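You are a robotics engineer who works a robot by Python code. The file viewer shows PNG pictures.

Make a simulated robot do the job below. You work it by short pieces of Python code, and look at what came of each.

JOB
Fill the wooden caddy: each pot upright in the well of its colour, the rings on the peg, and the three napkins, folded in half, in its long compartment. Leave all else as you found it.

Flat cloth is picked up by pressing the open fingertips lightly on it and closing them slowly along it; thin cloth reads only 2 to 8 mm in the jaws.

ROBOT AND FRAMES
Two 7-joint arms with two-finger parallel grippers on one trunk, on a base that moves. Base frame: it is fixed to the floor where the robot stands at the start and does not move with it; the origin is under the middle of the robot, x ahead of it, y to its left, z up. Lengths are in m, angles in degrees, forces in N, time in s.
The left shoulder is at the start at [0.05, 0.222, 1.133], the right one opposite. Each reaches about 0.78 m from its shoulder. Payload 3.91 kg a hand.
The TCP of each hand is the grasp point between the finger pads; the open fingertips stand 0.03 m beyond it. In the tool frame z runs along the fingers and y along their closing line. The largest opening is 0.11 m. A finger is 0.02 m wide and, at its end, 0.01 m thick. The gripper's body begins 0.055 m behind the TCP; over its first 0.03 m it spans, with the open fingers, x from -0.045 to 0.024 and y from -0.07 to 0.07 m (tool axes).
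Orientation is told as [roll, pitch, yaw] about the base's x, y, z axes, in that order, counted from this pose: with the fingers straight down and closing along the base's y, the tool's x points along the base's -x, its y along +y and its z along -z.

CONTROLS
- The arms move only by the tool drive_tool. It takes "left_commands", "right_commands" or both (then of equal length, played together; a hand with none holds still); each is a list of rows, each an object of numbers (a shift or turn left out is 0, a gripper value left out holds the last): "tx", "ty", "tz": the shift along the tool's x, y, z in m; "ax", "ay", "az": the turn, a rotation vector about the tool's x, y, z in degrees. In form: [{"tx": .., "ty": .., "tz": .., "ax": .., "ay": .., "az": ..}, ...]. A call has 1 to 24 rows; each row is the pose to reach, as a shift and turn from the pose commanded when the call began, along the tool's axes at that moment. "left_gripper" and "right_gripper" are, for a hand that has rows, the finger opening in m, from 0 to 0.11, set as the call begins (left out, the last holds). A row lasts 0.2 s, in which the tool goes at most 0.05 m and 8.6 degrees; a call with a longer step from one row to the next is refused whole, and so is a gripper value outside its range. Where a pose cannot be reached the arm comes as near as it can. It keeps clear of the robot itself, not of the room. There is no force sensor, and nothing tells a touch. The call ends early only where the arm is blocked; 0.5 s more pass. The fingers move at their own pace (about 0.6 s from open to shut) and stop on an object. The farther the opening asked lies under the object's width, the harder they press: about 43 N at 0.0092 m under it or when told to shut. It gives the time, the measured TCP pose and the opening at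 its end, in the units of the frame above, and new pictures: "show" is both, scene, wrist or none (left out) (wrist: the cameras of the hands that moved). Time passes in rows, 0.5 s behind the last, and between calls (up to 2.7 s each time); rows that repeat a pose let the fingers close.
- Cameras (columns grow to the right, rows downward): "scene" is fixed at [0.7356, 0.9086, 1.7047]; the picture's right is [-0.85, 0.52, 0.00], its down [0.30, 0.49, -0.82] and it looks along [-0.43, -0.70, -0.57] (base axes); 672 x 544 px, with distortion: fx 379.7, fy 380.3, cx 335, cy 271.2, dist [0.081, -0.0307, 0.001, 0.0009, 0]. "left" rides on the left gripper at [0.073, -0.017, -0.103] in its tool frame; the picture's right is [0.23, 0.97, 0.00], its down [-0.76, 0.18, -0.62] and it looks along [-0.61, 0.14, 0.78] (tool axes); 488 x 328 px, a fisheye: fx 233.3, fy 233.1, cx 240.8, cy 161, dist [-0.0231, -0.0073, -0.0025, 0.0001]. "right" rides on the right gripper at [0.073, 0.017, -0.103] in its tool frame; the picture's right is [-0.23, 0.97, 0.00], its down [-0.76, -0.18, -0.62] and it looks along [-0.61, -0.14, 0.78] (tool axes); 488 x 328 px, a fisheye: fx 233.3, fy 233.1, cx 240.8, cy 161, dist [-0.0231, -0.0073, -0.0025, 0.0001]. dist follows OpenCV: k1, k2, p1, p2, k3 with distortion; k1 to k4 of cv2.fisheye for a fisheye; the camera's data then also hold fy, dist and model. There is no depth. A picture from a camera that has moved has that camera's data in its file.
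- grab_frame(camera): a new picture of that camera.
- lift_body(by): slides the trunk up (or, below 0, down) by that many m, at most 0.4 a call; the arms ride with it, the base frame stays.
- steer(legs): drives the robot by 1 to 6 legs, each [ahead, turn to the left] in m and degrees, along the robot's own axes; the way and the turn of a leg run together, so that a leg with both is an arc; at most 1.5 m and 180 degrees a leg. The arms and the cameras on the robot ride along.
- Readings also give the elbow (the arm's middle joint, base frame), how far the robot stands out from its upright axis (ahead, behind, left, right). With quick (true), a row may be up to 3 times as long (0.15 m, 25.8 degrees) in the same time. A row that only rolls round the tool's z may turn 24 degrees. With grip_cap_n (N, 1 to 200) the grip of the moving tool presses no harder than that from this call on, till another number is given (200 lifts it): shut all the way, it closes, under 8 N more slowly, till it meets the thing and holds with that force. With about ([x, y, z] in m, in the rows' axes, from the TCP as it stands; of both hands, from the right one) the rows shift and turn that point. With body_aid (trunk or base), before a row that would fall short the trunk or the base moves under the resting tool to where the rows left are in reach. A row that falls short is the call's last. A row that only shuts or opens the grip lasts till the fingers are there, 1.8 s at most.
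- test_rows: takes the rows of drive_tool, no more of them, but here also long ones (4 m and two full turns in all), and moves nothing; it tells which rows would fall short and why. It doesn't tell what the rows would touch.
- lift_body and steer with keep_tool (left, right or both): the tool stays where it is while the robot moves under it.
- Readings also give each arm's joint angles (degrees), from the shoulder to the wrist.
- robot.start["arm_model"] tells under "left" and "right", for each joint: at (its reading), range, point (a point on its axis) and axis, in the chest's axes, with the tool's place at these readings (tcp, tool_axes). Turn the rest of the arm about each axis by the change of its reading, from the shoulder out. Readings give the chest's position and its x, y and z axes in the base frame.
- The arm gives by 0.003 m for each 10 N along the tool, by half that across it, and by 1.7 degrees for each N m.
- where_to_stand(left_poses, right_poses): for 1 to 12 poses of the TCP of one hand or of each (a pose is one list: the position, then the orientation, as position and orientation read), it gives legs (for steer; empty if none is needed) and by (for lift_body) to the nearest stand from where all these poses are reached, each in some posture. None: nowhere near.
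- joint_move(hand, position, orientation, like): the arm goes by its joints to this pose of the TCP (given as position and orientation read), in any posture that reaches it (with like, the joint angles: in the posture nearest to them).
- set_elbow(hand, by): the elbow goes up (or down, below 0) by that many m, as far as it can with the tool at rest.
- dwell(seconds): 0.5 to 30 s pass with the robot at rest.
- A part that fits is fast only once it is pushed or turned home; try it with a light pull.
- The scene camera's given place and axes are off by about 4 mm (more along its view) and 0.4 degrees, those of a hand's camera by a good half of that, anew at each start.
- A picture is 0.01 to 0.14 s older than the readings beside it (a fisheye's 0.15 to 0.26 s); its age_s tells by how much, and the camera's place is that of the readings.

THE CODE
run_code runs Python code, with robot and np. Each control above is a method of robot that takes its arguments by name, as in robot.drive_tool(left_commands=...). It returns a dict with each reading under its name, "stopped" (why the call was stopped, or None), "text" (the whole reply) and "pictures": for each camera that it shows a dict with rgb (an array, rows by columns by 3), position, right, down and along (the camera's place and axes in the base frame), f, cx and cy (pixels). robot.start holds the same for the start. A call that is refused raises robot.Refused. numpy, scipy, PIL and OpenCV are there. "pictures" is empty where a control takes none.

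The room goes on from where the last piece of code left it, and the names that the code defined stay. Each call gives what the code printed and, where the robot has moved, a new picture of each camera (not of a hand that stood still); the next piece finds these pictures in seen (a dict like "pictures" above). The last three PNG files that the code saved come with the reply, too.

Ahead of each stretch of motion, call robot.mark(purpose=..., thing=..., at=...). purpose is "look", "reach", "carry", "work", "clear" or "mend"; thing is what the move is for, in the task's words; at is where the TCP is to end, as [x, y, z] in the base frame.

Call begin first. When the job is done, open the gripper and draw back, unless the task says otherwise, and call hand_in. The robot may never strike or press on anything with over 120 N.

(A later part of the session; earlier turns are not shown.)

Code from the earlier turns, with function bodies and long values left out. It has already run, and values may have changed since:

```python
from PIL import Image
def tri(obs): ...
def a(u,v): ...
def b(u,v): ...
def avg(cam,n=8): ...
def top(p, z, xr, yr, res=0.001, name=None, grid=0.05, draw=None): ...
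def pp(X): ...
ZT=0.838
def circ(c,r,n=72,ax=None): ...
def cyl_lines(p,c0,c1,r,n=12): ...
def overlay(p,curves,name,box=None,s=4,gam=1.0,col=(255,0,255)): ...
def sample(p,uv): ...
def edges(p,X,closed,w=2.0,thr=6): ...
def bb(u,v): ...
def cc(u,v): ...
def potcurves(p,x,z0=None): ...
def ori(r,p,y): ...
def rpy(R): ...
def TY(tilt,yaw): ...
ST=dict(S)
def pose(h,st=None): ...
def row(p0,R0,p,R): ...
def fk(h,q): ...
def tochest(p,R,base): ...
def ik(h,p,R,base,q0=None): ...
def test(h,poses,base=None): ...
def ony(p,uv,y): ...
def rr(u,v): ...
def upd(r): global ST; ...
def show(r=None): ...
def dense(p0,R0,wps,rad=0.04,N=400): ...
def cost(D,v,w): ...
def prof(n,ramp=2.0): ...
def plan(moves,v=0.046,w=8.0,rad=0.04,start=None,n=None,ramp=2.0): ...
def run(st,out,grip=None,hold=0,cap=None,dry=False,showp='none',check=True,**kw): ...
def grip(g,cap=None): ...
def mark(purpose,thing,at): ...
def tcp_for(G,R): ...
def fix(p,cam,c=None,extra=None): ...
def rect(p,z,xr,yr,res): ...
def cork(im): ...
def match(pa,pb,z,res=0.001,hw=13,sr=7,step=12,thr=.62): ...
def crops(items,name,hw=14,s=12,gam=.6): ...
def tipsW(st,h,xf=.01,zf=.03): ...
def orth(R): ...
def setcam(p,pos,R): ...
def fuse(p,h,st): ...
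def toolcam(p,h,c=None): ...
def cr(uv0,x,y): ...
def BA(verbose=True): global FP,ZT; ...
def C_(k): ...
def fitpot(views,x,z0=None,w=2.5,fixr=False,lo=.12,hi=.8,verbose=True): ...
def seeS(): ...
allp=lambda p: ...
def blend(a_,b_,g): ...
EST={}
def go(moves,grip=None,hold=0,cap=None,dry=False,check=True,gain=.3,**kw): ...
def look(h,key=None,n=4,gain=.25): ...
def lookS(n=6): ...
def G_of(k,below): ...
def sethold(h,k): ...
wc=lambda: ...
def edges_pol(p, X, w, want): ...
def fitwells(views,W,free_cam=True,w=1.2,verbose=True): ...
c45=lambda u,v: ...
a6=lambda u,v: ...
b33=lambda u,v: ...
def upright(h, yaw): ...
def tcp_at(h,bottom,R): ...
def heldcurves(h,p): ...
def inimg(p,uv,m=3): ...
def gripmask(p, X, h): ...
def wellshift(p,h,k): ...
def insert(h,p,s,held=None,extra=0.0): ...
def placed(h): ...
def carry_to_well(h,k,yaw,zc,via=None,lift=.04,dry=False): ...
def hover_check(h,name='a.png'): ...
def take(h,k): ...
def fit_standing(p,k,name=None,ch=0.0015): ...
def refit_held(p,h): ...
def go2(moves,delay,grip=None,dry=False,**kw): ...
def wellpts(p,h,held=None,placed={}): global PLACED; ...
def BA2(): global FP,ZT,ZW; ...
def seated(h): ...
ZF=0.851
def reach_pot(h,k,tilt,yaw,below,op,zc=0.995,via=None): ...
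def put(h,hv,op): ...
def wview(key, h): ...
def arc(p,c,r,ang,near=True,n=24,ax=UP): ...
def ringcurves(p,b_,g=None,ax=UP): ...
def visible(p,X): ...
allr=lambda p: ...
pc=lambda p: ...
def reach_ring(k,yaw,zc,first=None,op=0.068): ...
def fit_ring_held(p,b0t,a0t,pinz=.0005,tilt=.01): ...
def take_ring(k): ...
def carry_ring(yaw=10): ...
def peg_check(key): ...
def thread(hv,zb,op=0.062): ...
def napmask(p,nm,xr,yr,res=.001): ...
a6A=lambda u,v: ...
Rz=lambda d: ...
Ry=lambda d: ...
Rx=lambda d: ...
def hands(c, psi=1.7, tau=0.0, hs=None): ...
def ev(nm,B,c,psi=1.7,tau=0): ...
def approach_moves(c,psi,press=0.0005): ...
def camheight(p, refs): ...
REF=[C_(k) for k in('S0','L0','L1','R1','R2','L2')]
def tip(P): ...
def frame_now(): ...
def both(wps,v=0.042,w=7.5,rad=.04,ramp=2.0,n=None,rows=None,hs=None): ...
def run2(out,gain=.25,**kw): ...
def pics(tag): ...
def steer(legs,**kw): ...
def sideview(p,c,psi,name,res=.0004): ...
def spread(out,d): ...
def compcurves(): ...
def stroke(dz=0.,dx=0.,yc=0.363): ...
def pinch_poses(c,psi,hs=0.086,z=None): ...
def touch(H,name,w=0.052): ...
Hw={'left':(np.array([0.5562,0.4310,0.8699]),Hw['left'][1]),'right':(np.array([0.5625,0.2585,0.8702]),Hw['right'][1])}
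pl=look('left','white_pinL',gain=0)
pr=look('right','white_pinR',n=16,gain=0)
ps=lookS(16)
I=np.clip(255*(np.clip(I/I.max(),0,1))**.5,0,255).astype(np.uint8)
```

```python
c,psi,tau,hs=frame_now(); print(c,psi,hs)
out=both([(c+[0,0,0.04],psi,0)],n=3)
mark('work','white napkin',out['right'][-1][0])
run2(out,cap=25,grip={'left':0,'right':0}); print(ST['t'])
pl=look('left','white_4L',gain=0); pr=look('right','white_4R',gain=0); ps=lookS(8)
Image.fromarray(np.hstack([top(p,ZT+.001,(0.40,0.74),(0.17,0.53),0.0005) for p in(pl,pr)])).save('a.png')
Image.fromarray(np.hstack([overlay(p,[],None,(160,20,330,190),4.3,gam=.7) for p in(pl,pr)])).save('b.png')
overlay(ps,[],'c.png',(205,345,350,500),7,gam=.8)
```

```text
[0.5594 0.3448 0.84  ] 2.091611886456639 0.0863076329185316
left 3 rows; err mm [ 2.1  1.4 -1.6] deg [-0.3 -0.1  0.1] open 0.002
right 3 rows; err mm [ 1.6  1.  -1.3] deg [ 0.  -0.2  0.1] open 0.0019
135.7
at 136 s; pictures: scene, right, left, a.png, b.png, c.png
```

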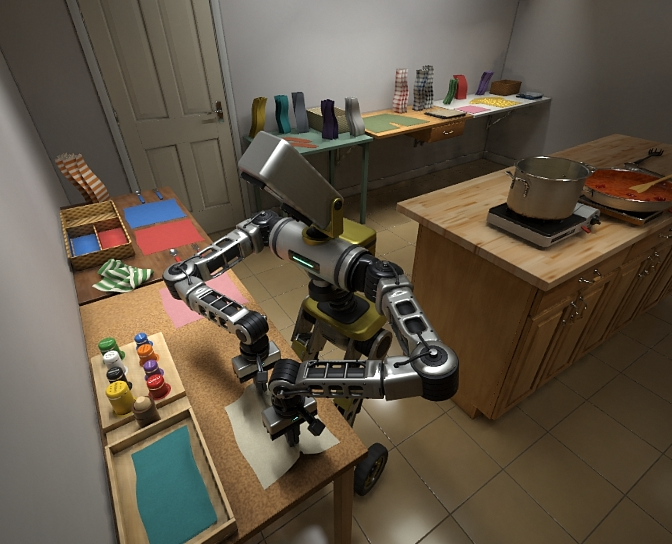

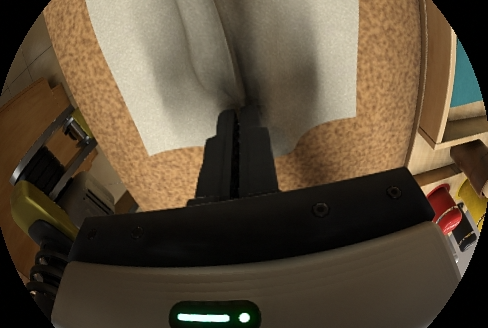

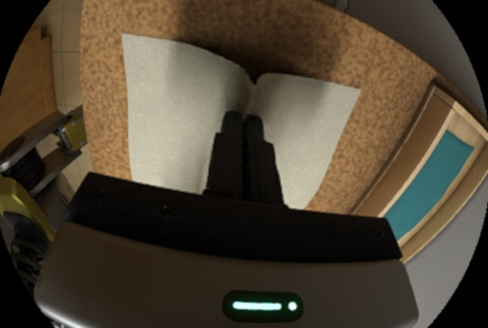

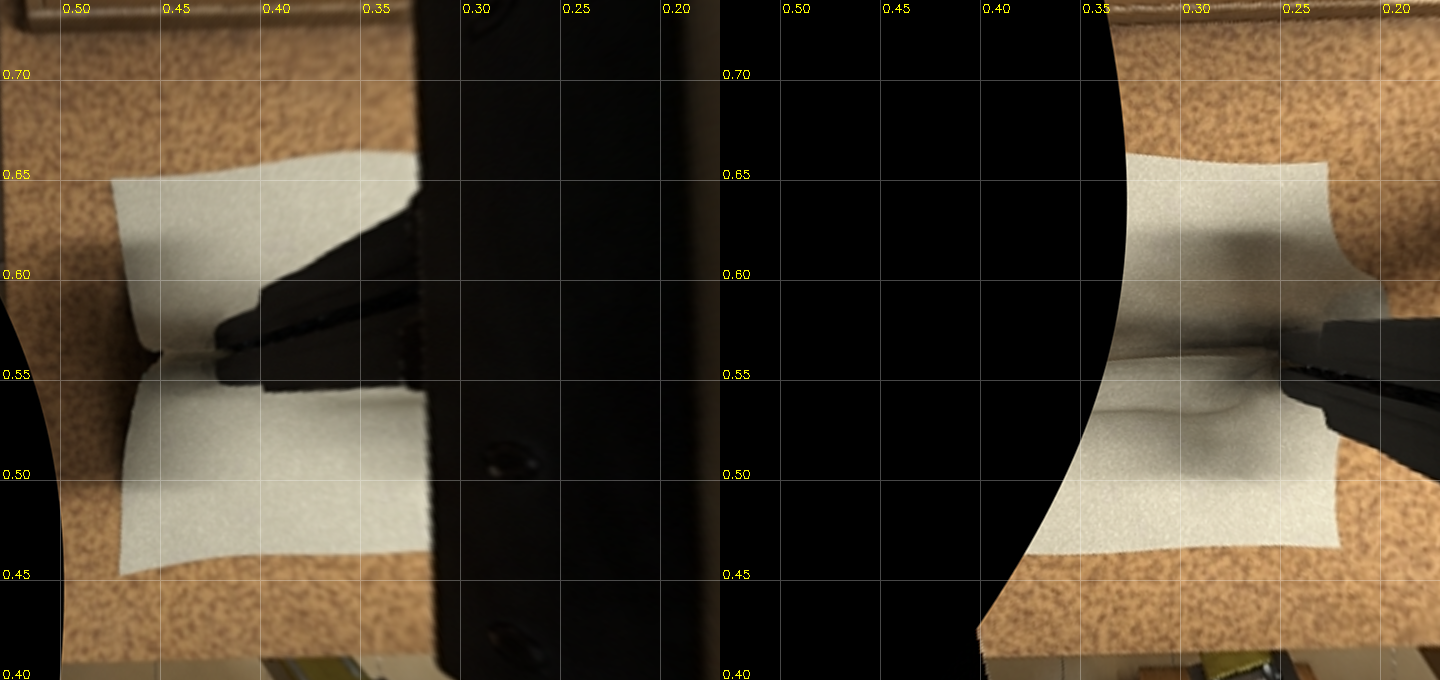

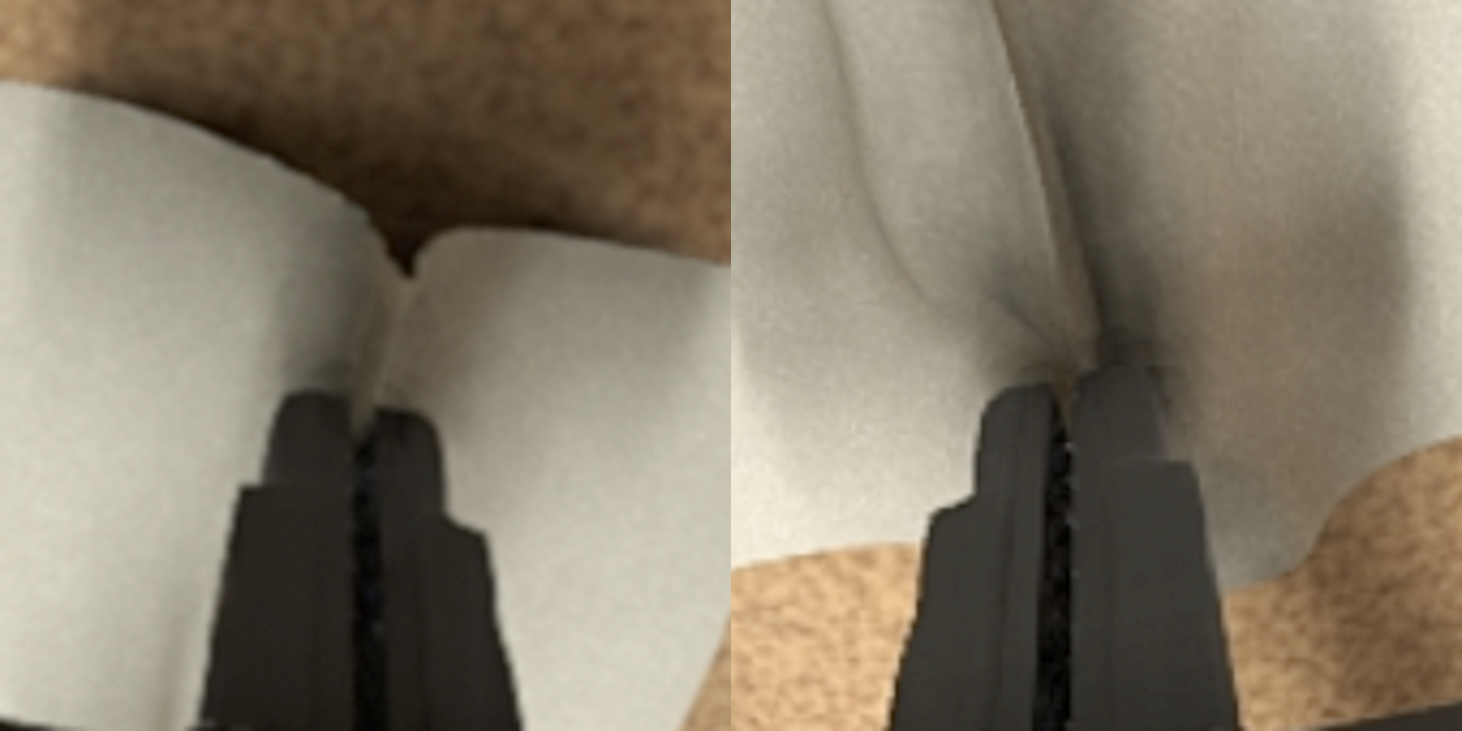

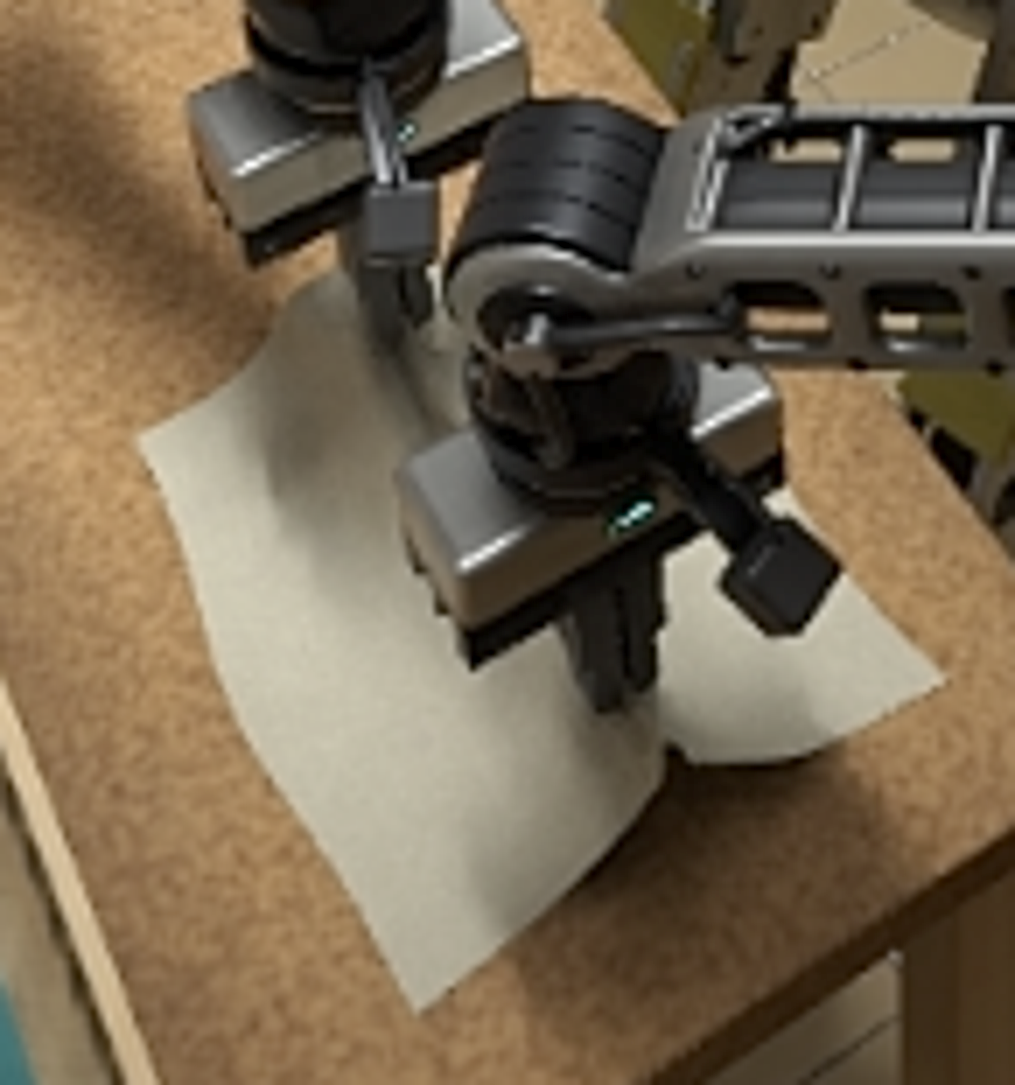

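```python
c,psi,tau,hs=frame_now()
out=spread(both([(np.array([c[0]+.012,c[1]+.003,0.99]),psi,0)],v=.032),.002)
mark('work','white napkin',out['right'][-1][0])
run2(out)
pl=look('left','white_upL',gain=0); pr=look('right','white_upR',gain=0); ps=lookS(8)
Image.fromarray(np.hstack([overlay(p,[],None,(160,0,330,170),4.3,gam=.7) for p in(pl,pr)])).save('a.png')
overlay(ps,[],'b.png',(205,345,350,500),7,gam=.8)
```

```text
left 6 rows; err mm [-0.  -1.6 -1.3] deg [-0.3 -0.1 -0. ] open 0.002
right 6 rows; err mm [-0.5  0.5 -0.3] deg [0.4 0.  0.1] open 0.0019
at 139 s; pictures: scene, right, left, a.png, b.png
```

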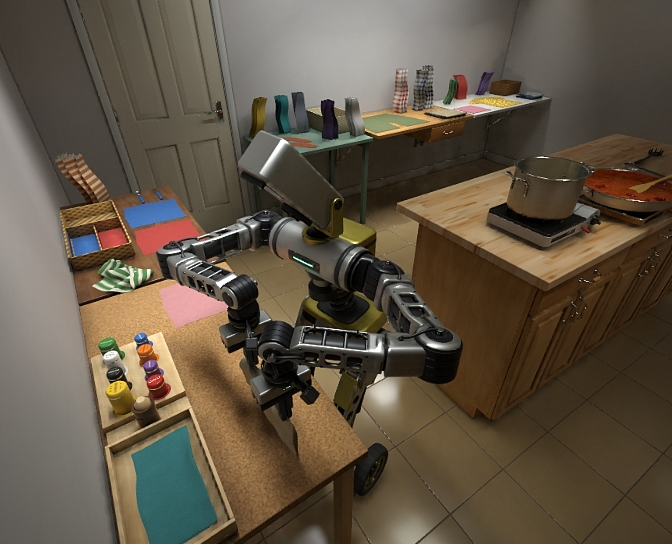

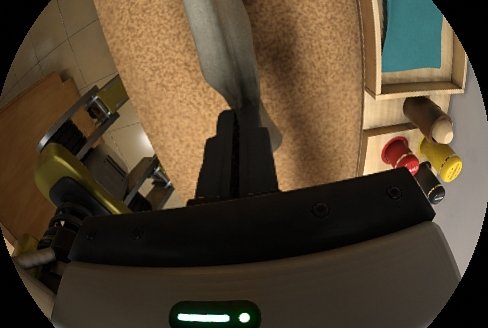

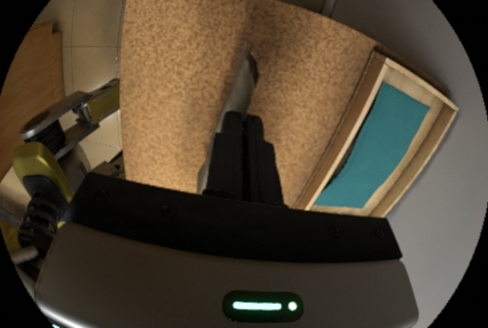

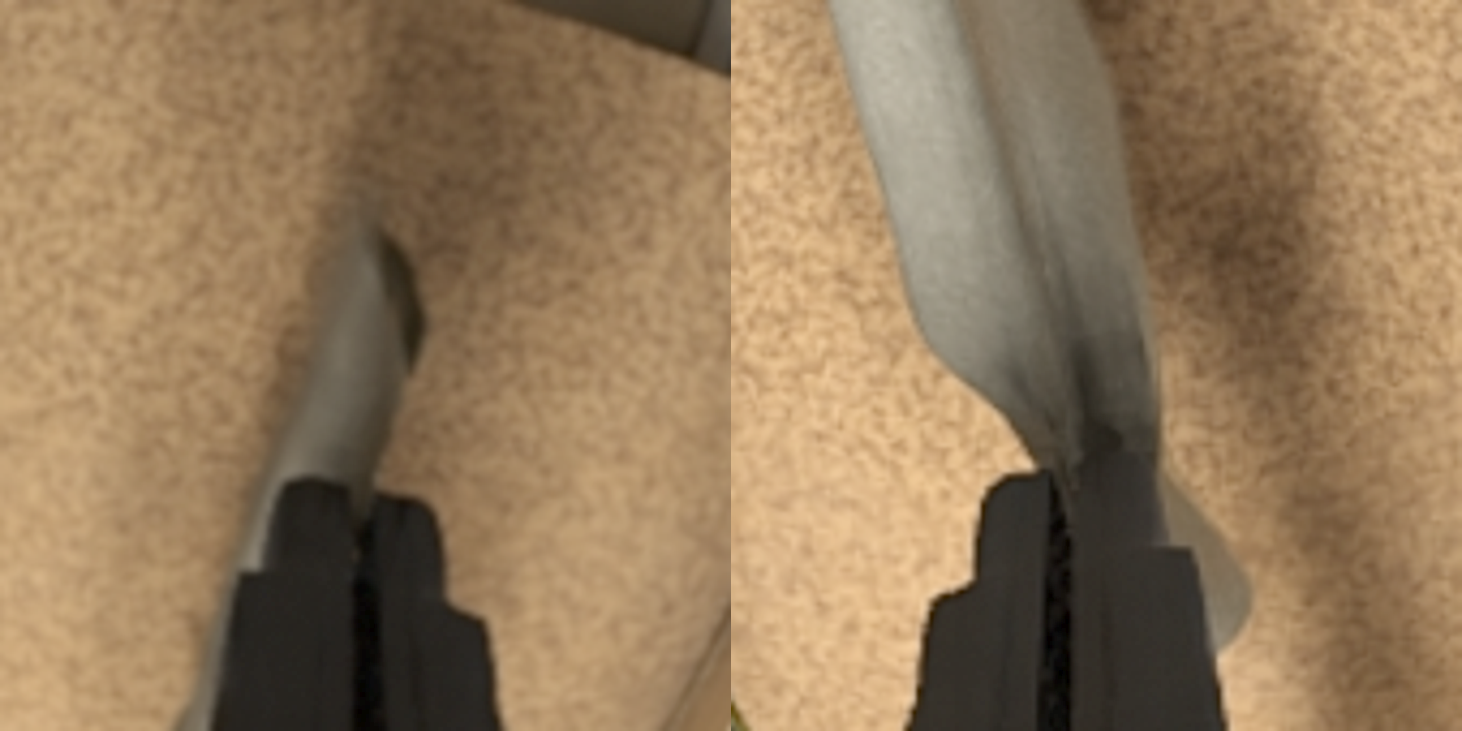

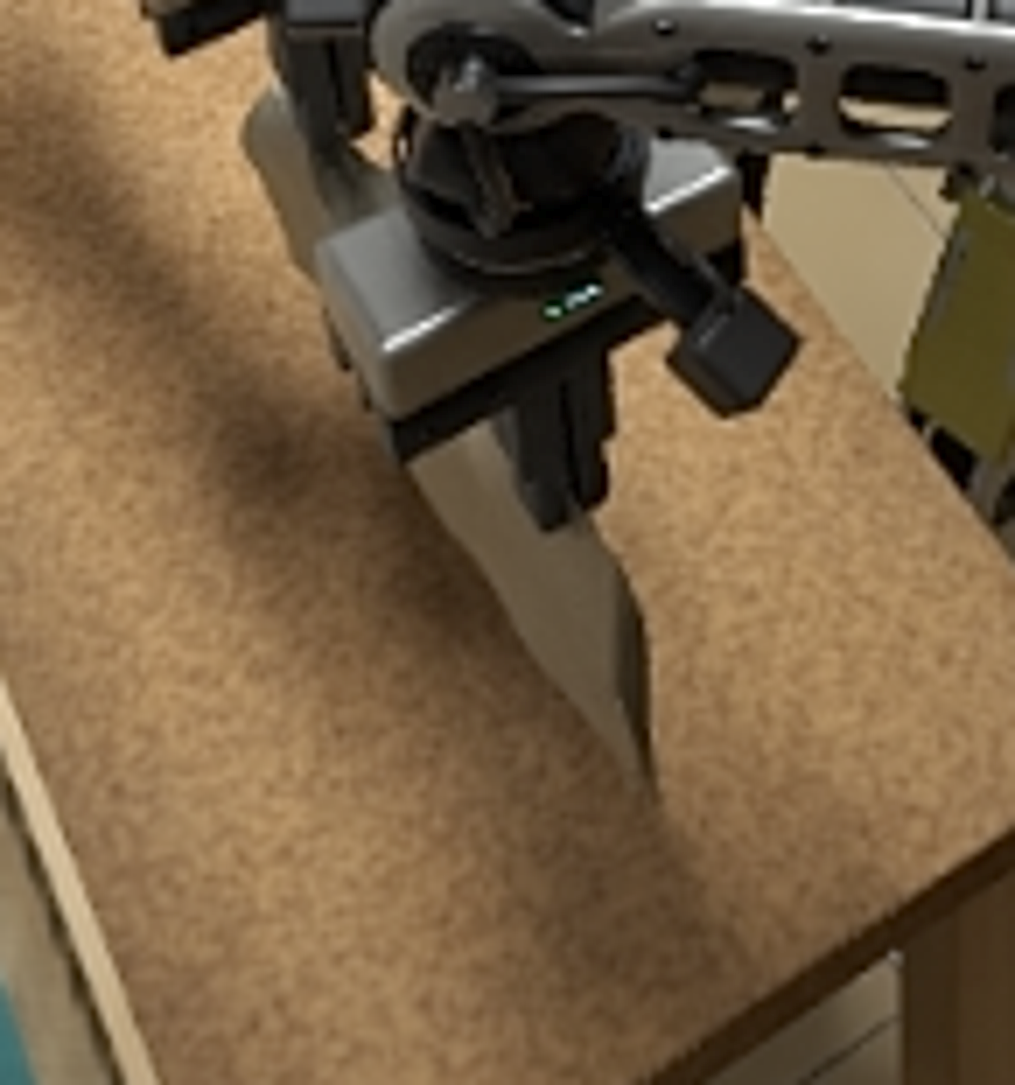

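```python
out=both([((0.66,0.355,1.022),1.8,8),((0.85,0.364,1.015),1.7,32),((0.887,0.364,0.995),1.7,35)],rad=.06,ramp=3)
mark('carry','white napkin',out['right'][-1][0])
run2(out); show()
pl=look('left','white_startL',gain=0.15); pr=look('right','white_startR',gain=0.15); ps=lookS(8)
Image.fromarray(np.hstack([overlay(p,[],None,(110,0,300,200),4,gam=.6) for p in(pl,pr)])).save('a.png')
overlay(ps,[],'b.png',(80,370,220,544),6,gam=.7)
```

```text
left 11 rows; err mm [ 0.1  0.5 -0.9] deg [-0.1  0.1 -0.2] open 0.002
right 11 rows; err mm [-2.   1.4 -0.1] deg [-0.1  0.3  0. ] open 0.0019
left [0.8675, 0.4511, 1.0184] [34.9, -0.2, -88.6] open 0.002 q [94.7, 20.3, -92.1, 50.3, 84.9, -58.6, -74.3] elb [0.4745, 0.4879, 1.1594]
right [0.8702, 0.2778, 1.0197] [34.7, 0.0, -88.2] open 0.0019 q [96.6, -1.2, -94.9, 49.7, -114.2, 77.4, -19.7] elb [0.6378, 0.0144, 1.1694]
t 141.5 base [0.247, 0.0935, 18.2] chest [0.2492, 0.0931, 1.1384] stopped None
at 142 s; pictures: scene, right, left, a.png, b.png
```

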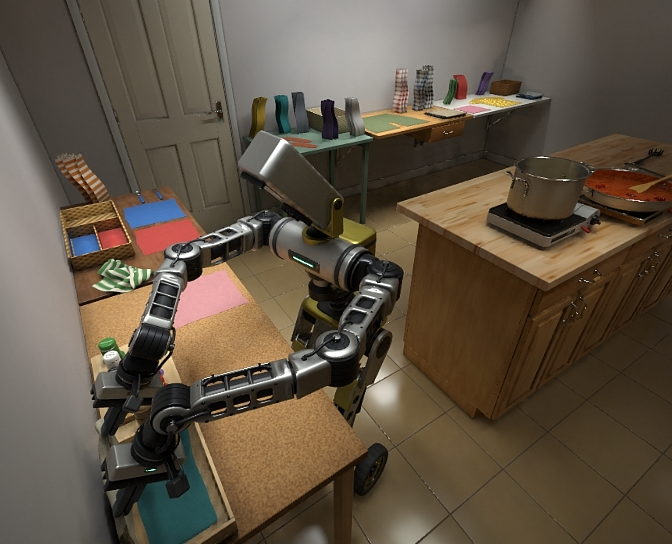

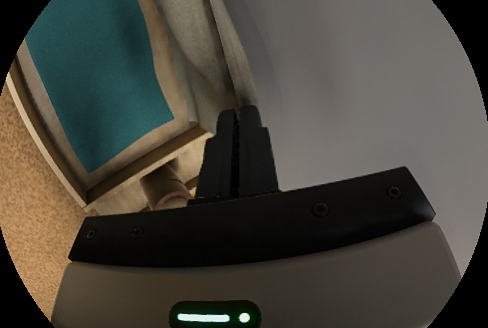

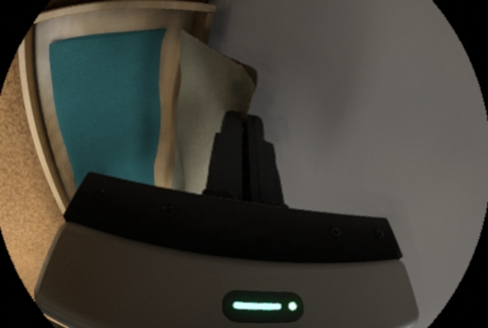

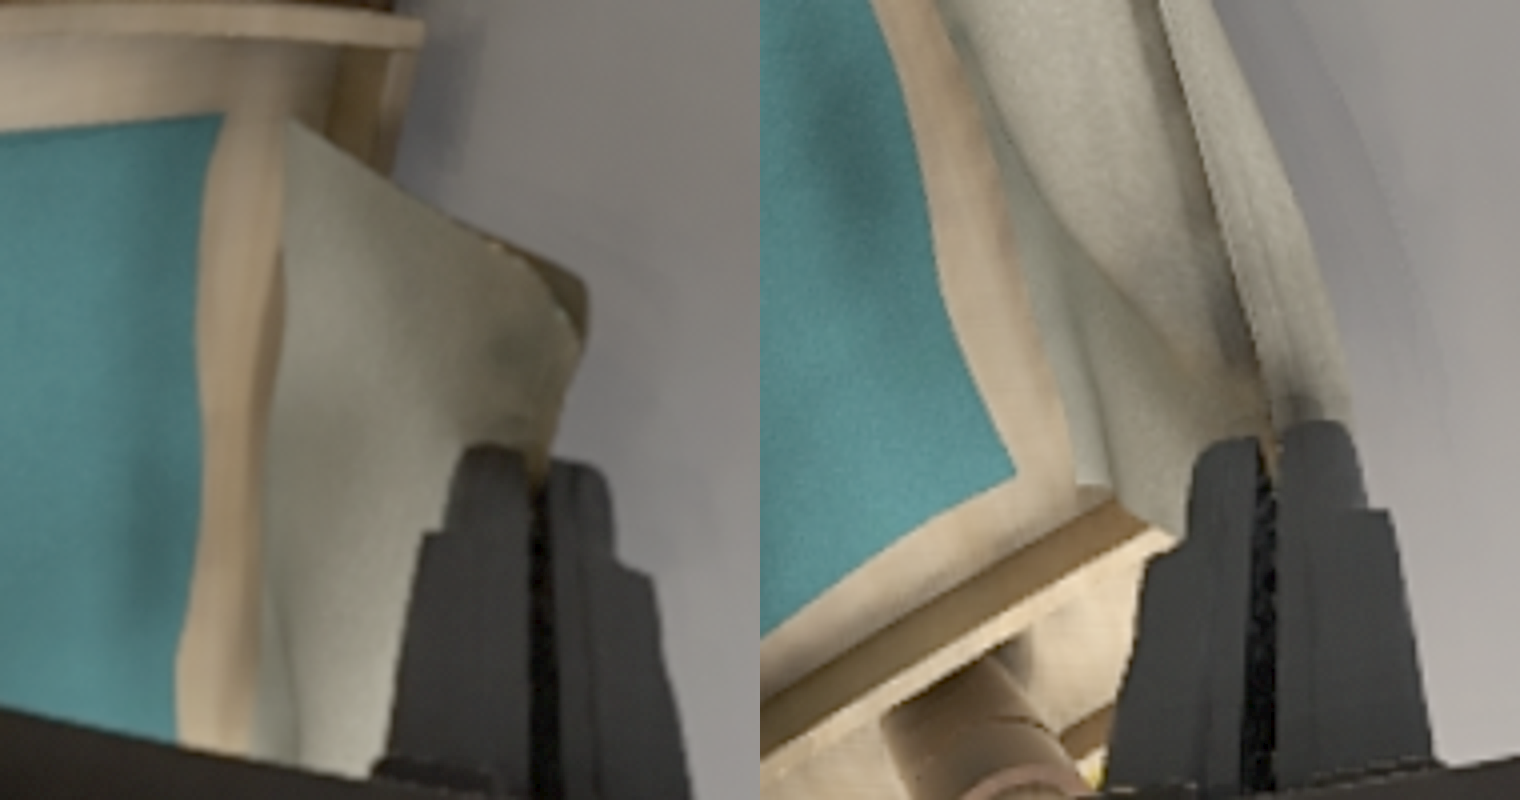

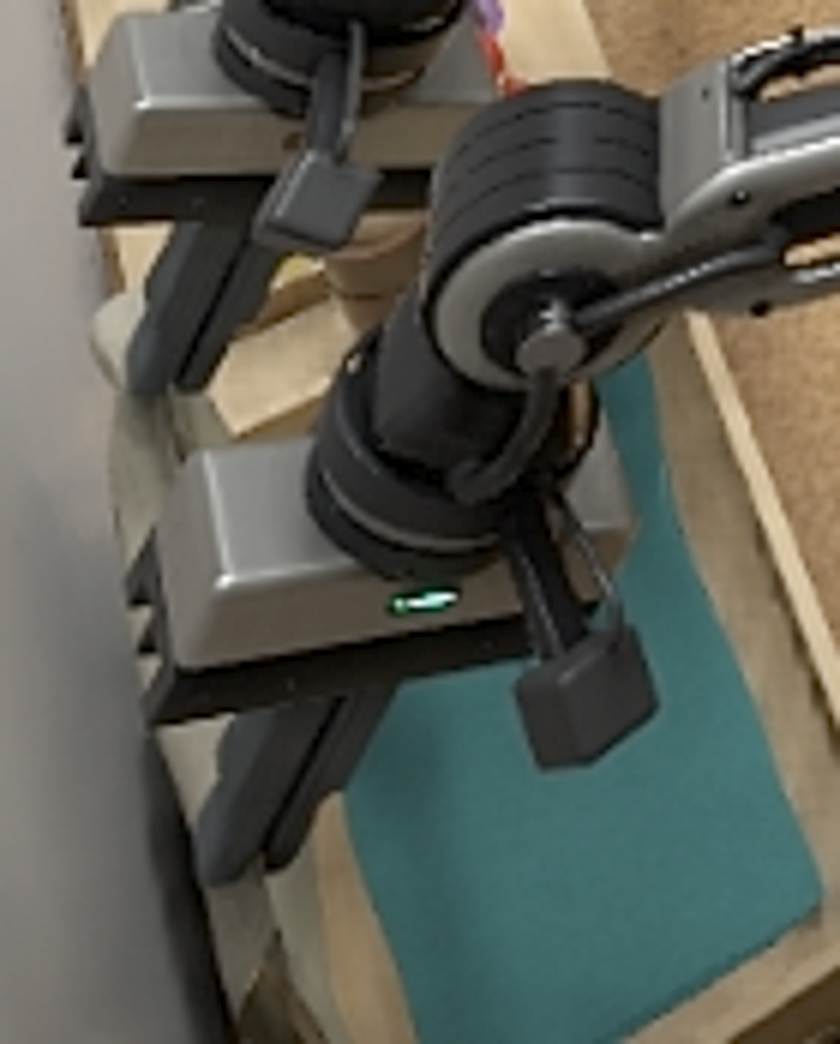

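```python
def stroke(dz0=0.002,dz1=0.006,dx=0.,yc=0.363,first=True):
    P=[(0.887,.130,35),(0.886,.116,35),(0.875,.104,35),(0.856,.093,33),(0.830,.074,30),(0.802,.049,26),(0.782,.028,22),(0.772,.017,20),(0.770,.014,20)]
    if not first: P=P[1:]
    return both(None,rows=[((x+dx,yc,ZF+h+dz0+(dz1-dz0)*i/(len(P)-1)),1.7,t_) for i,(x,h,t_) in enumerate(P)])
out=stroke()
mark('carry','white napkin',out['right'][-1][0])
run2(out)
pl,pr,ps=pics('white_laid'); print(frame_now())
Image.fromarray(np.hstack([top(p,ZF+.005,(0.70,0.94),(0.19,0.54),0.0005) for p in(pl,pr)])).save('c.png')
```

```text
left 9 rows; err mm [ 0.6 -0.3  0.1] deg [-0.1  0.3  0. ] open 0.002
right 9 rows; err mm [ 0.1 -0.5 -0.7] deg [ 0.  -0.3  0.1] open 0.0019
(array([0.7701, 0.3629, 0.8709]), np.float64(1.7441310920764619), np.float64(19.999873139763586), np.float64(0.08680686104936294))
at 144 s; pictures: scene, right, left, a.png, b.png, c.png
```

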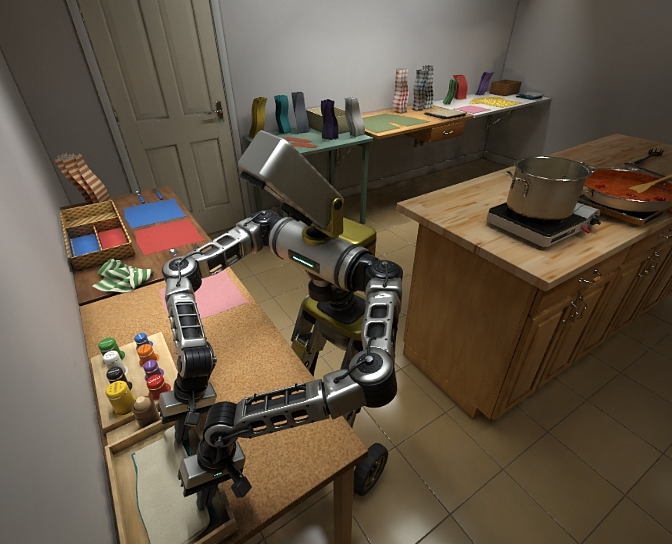

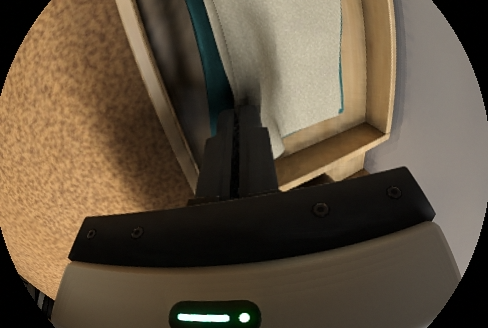

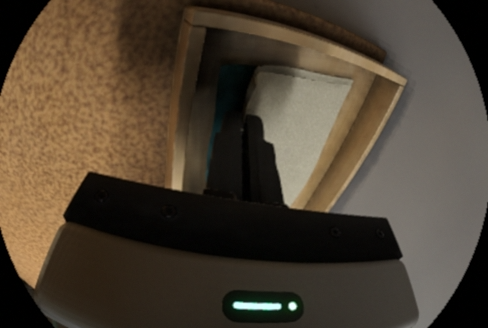

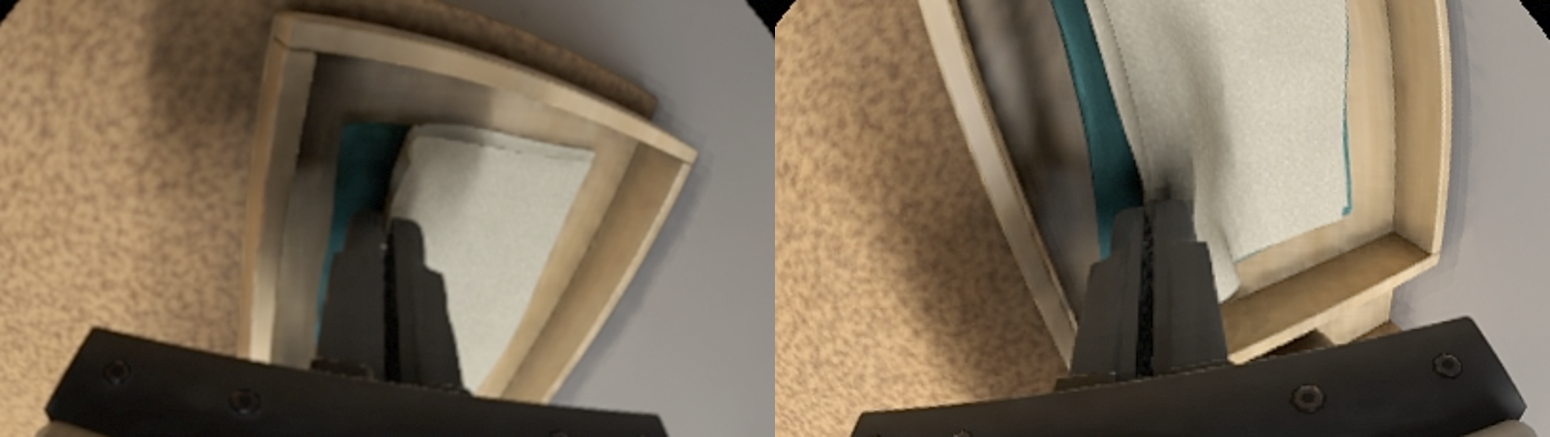

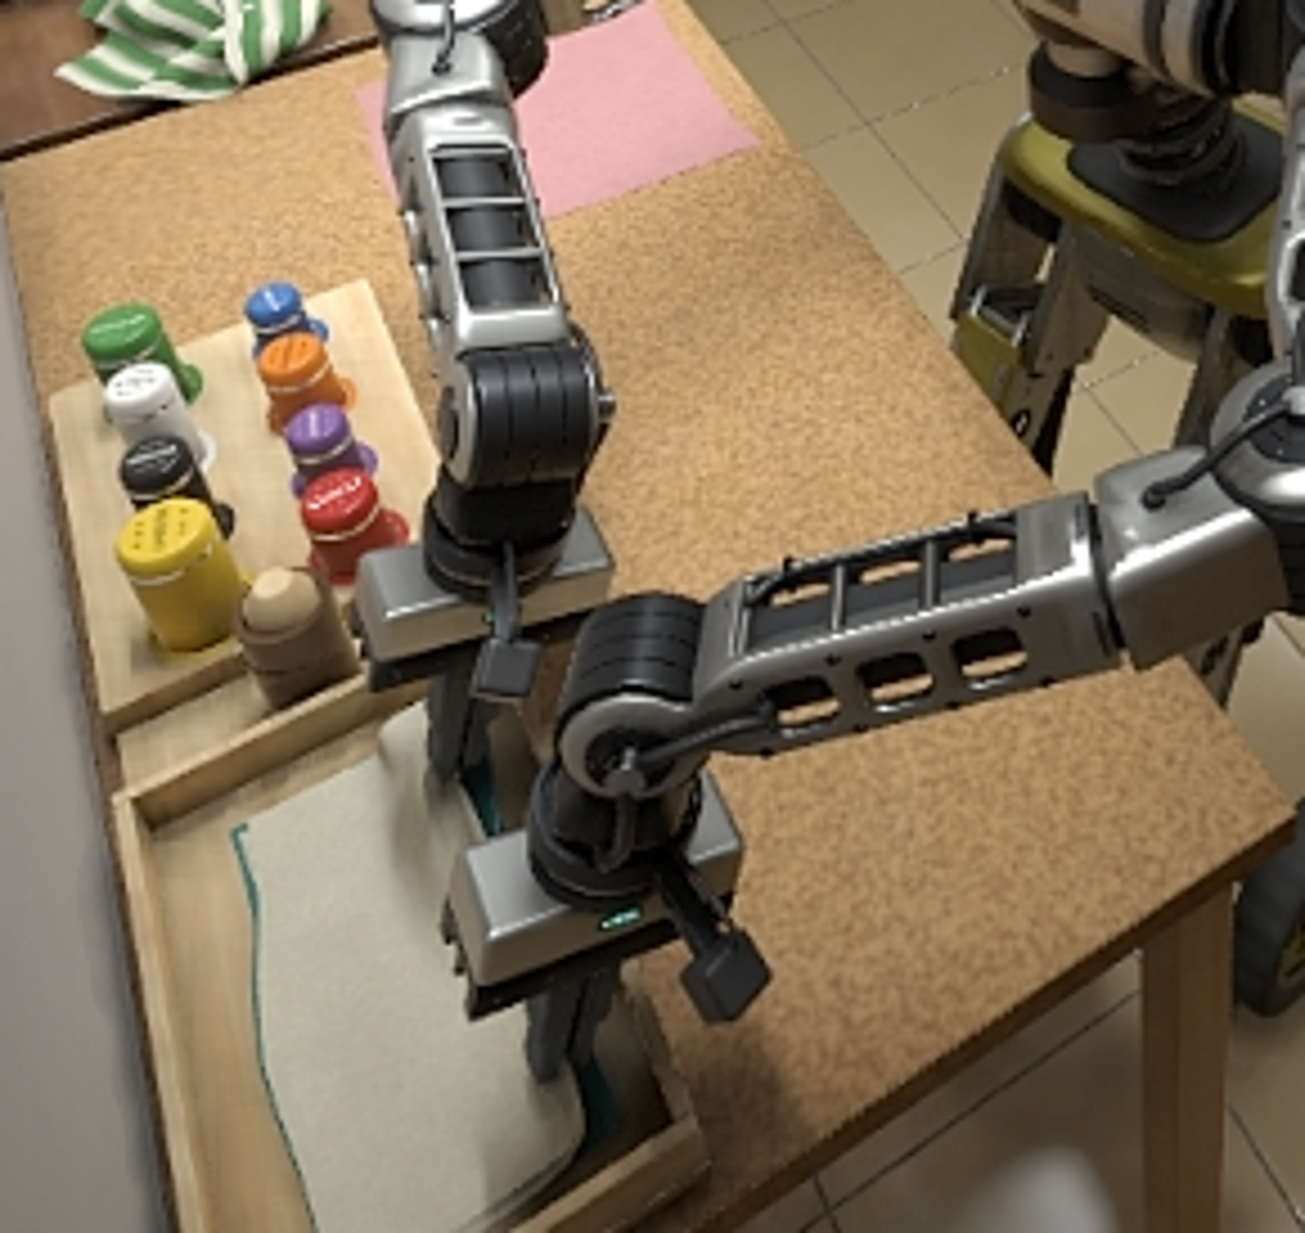

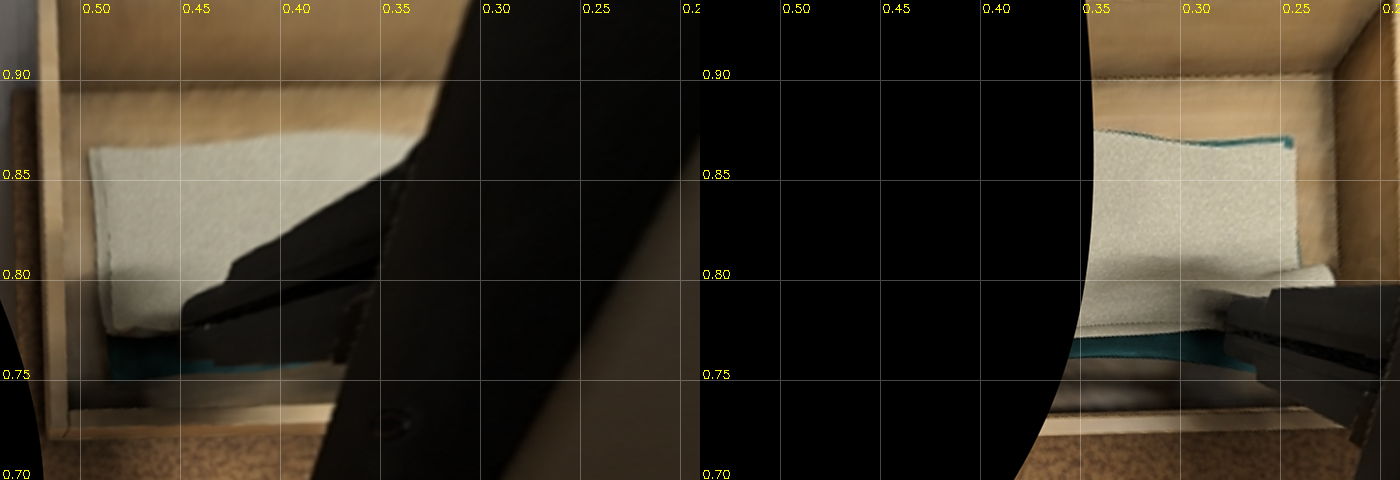

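```python
mark('clear','white napkin',EST['right'][0])
grip({'left':0.018,'right':0.018})
pl=look('left','white_openL',gain=0); pr=look('right','white_openR',n=8,gain=0); ps=lookS(8)
Image.fromarray(np.hstack([overlay(p,[],None,(170,20,360,190),4,gam=.6) for p in(pl,pr)])).save('a.png')
overlay(ps,[],'b.png',(110,400,240,544),8,gam=.7)
```

```text
{'left': 0.018, 'right': 0.018} None
at 145 s; pictures: scene, right, left, a.png, b.png
```

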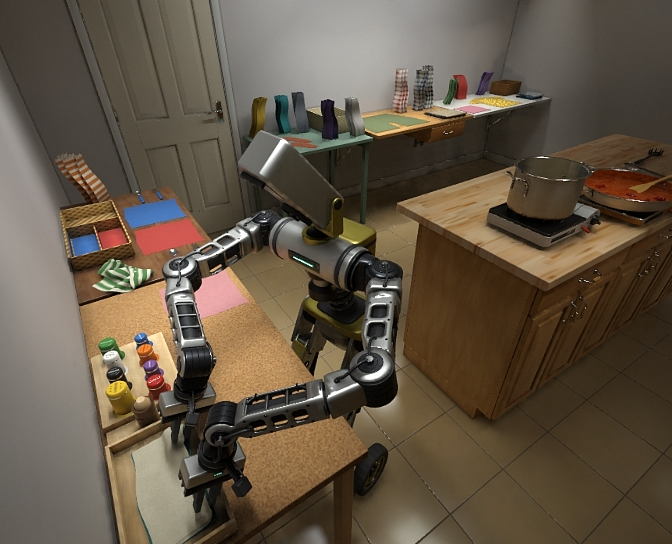

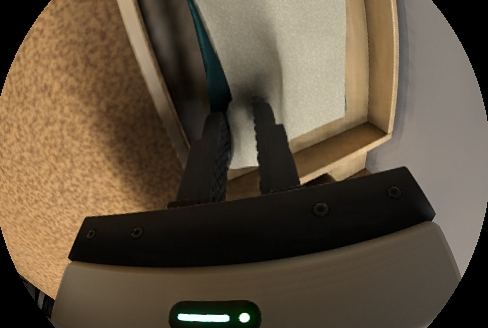

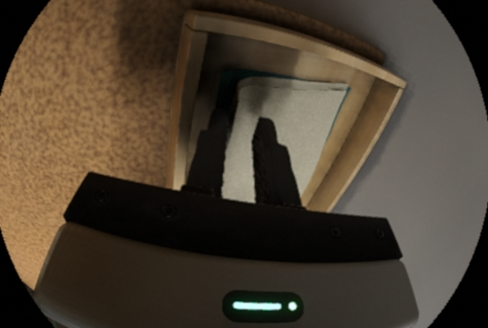

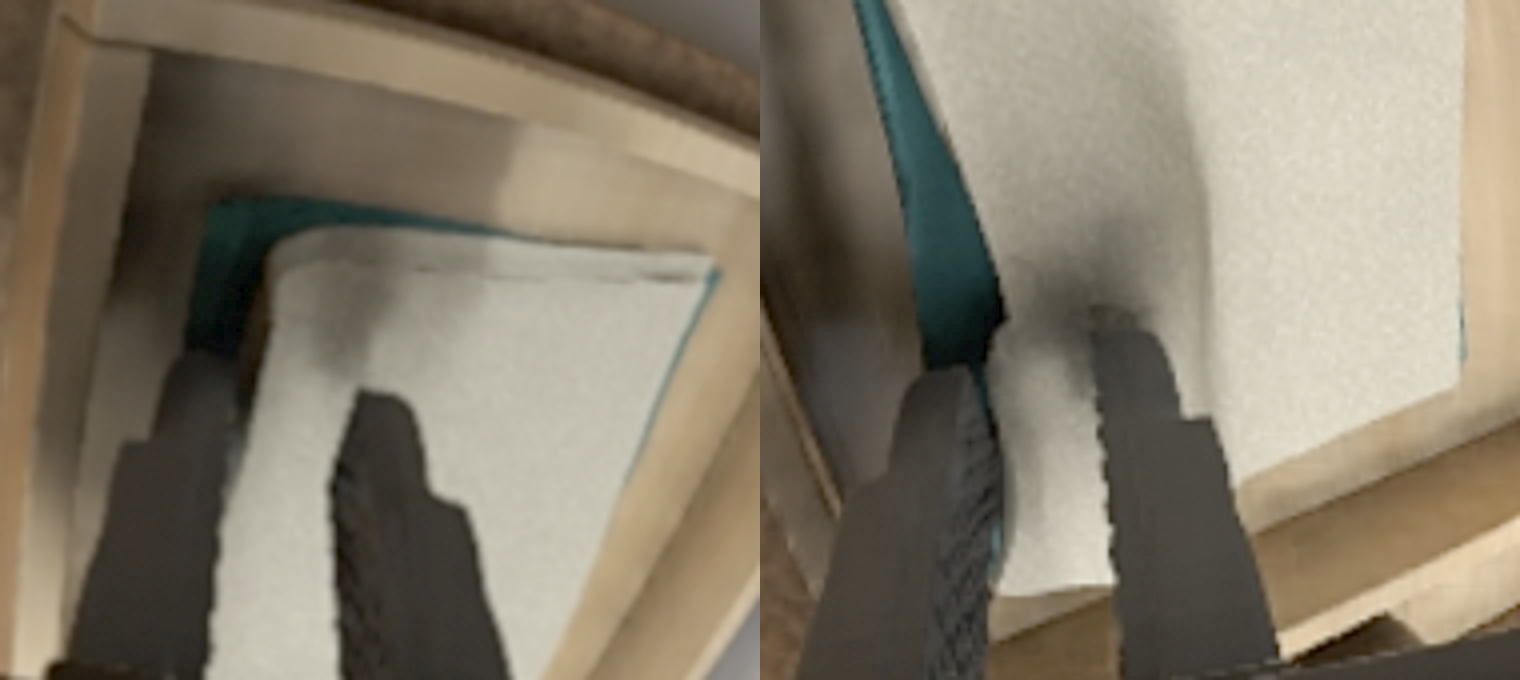

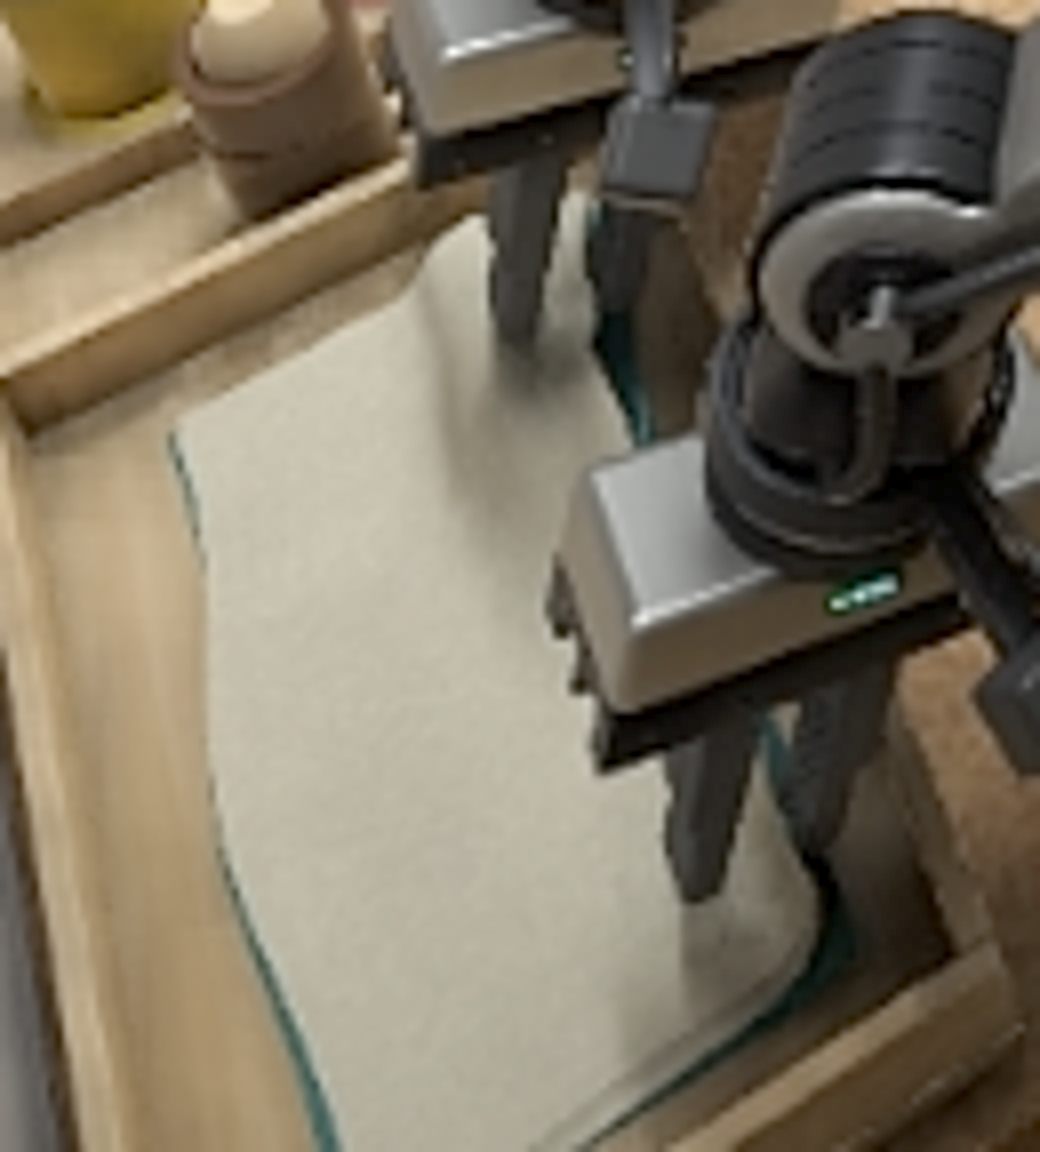

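```python
c,psi,tau,hs=frame_now()
out=both([(c+[-.012,0,.04],psi,20),(c+[-.03,-.01,.105],psi+4,8)],rad=.025,v=.035)
mark('clear','white napkin',out['right'][-1][0])
run2(out)
pl=look('left','white_outL',gain=0); pr=look('right','white_outR',n=8,gain=0); ps=lookS(8)
Image.fromarray(np.hstack([overlay(p,[],None,(170,0,400,190),3.3,gam=.6) for p in(pl,pr)])).save('a.png')
overlay(ps,[],'b.png',(110,400,240,544),8,gam=.7)
```

```text
left 5 rows; err mm [ 1.2  1.1 -0.6] deg [-0.1  0.1 -0.3] open 0.018
right 5 rows; err mm [ 1.3 -1.2  0.5] deg [-0.2  0.3 -0.1] open 0.018
at 146 s; pictures: scene, right, left, a.png, b.png
```

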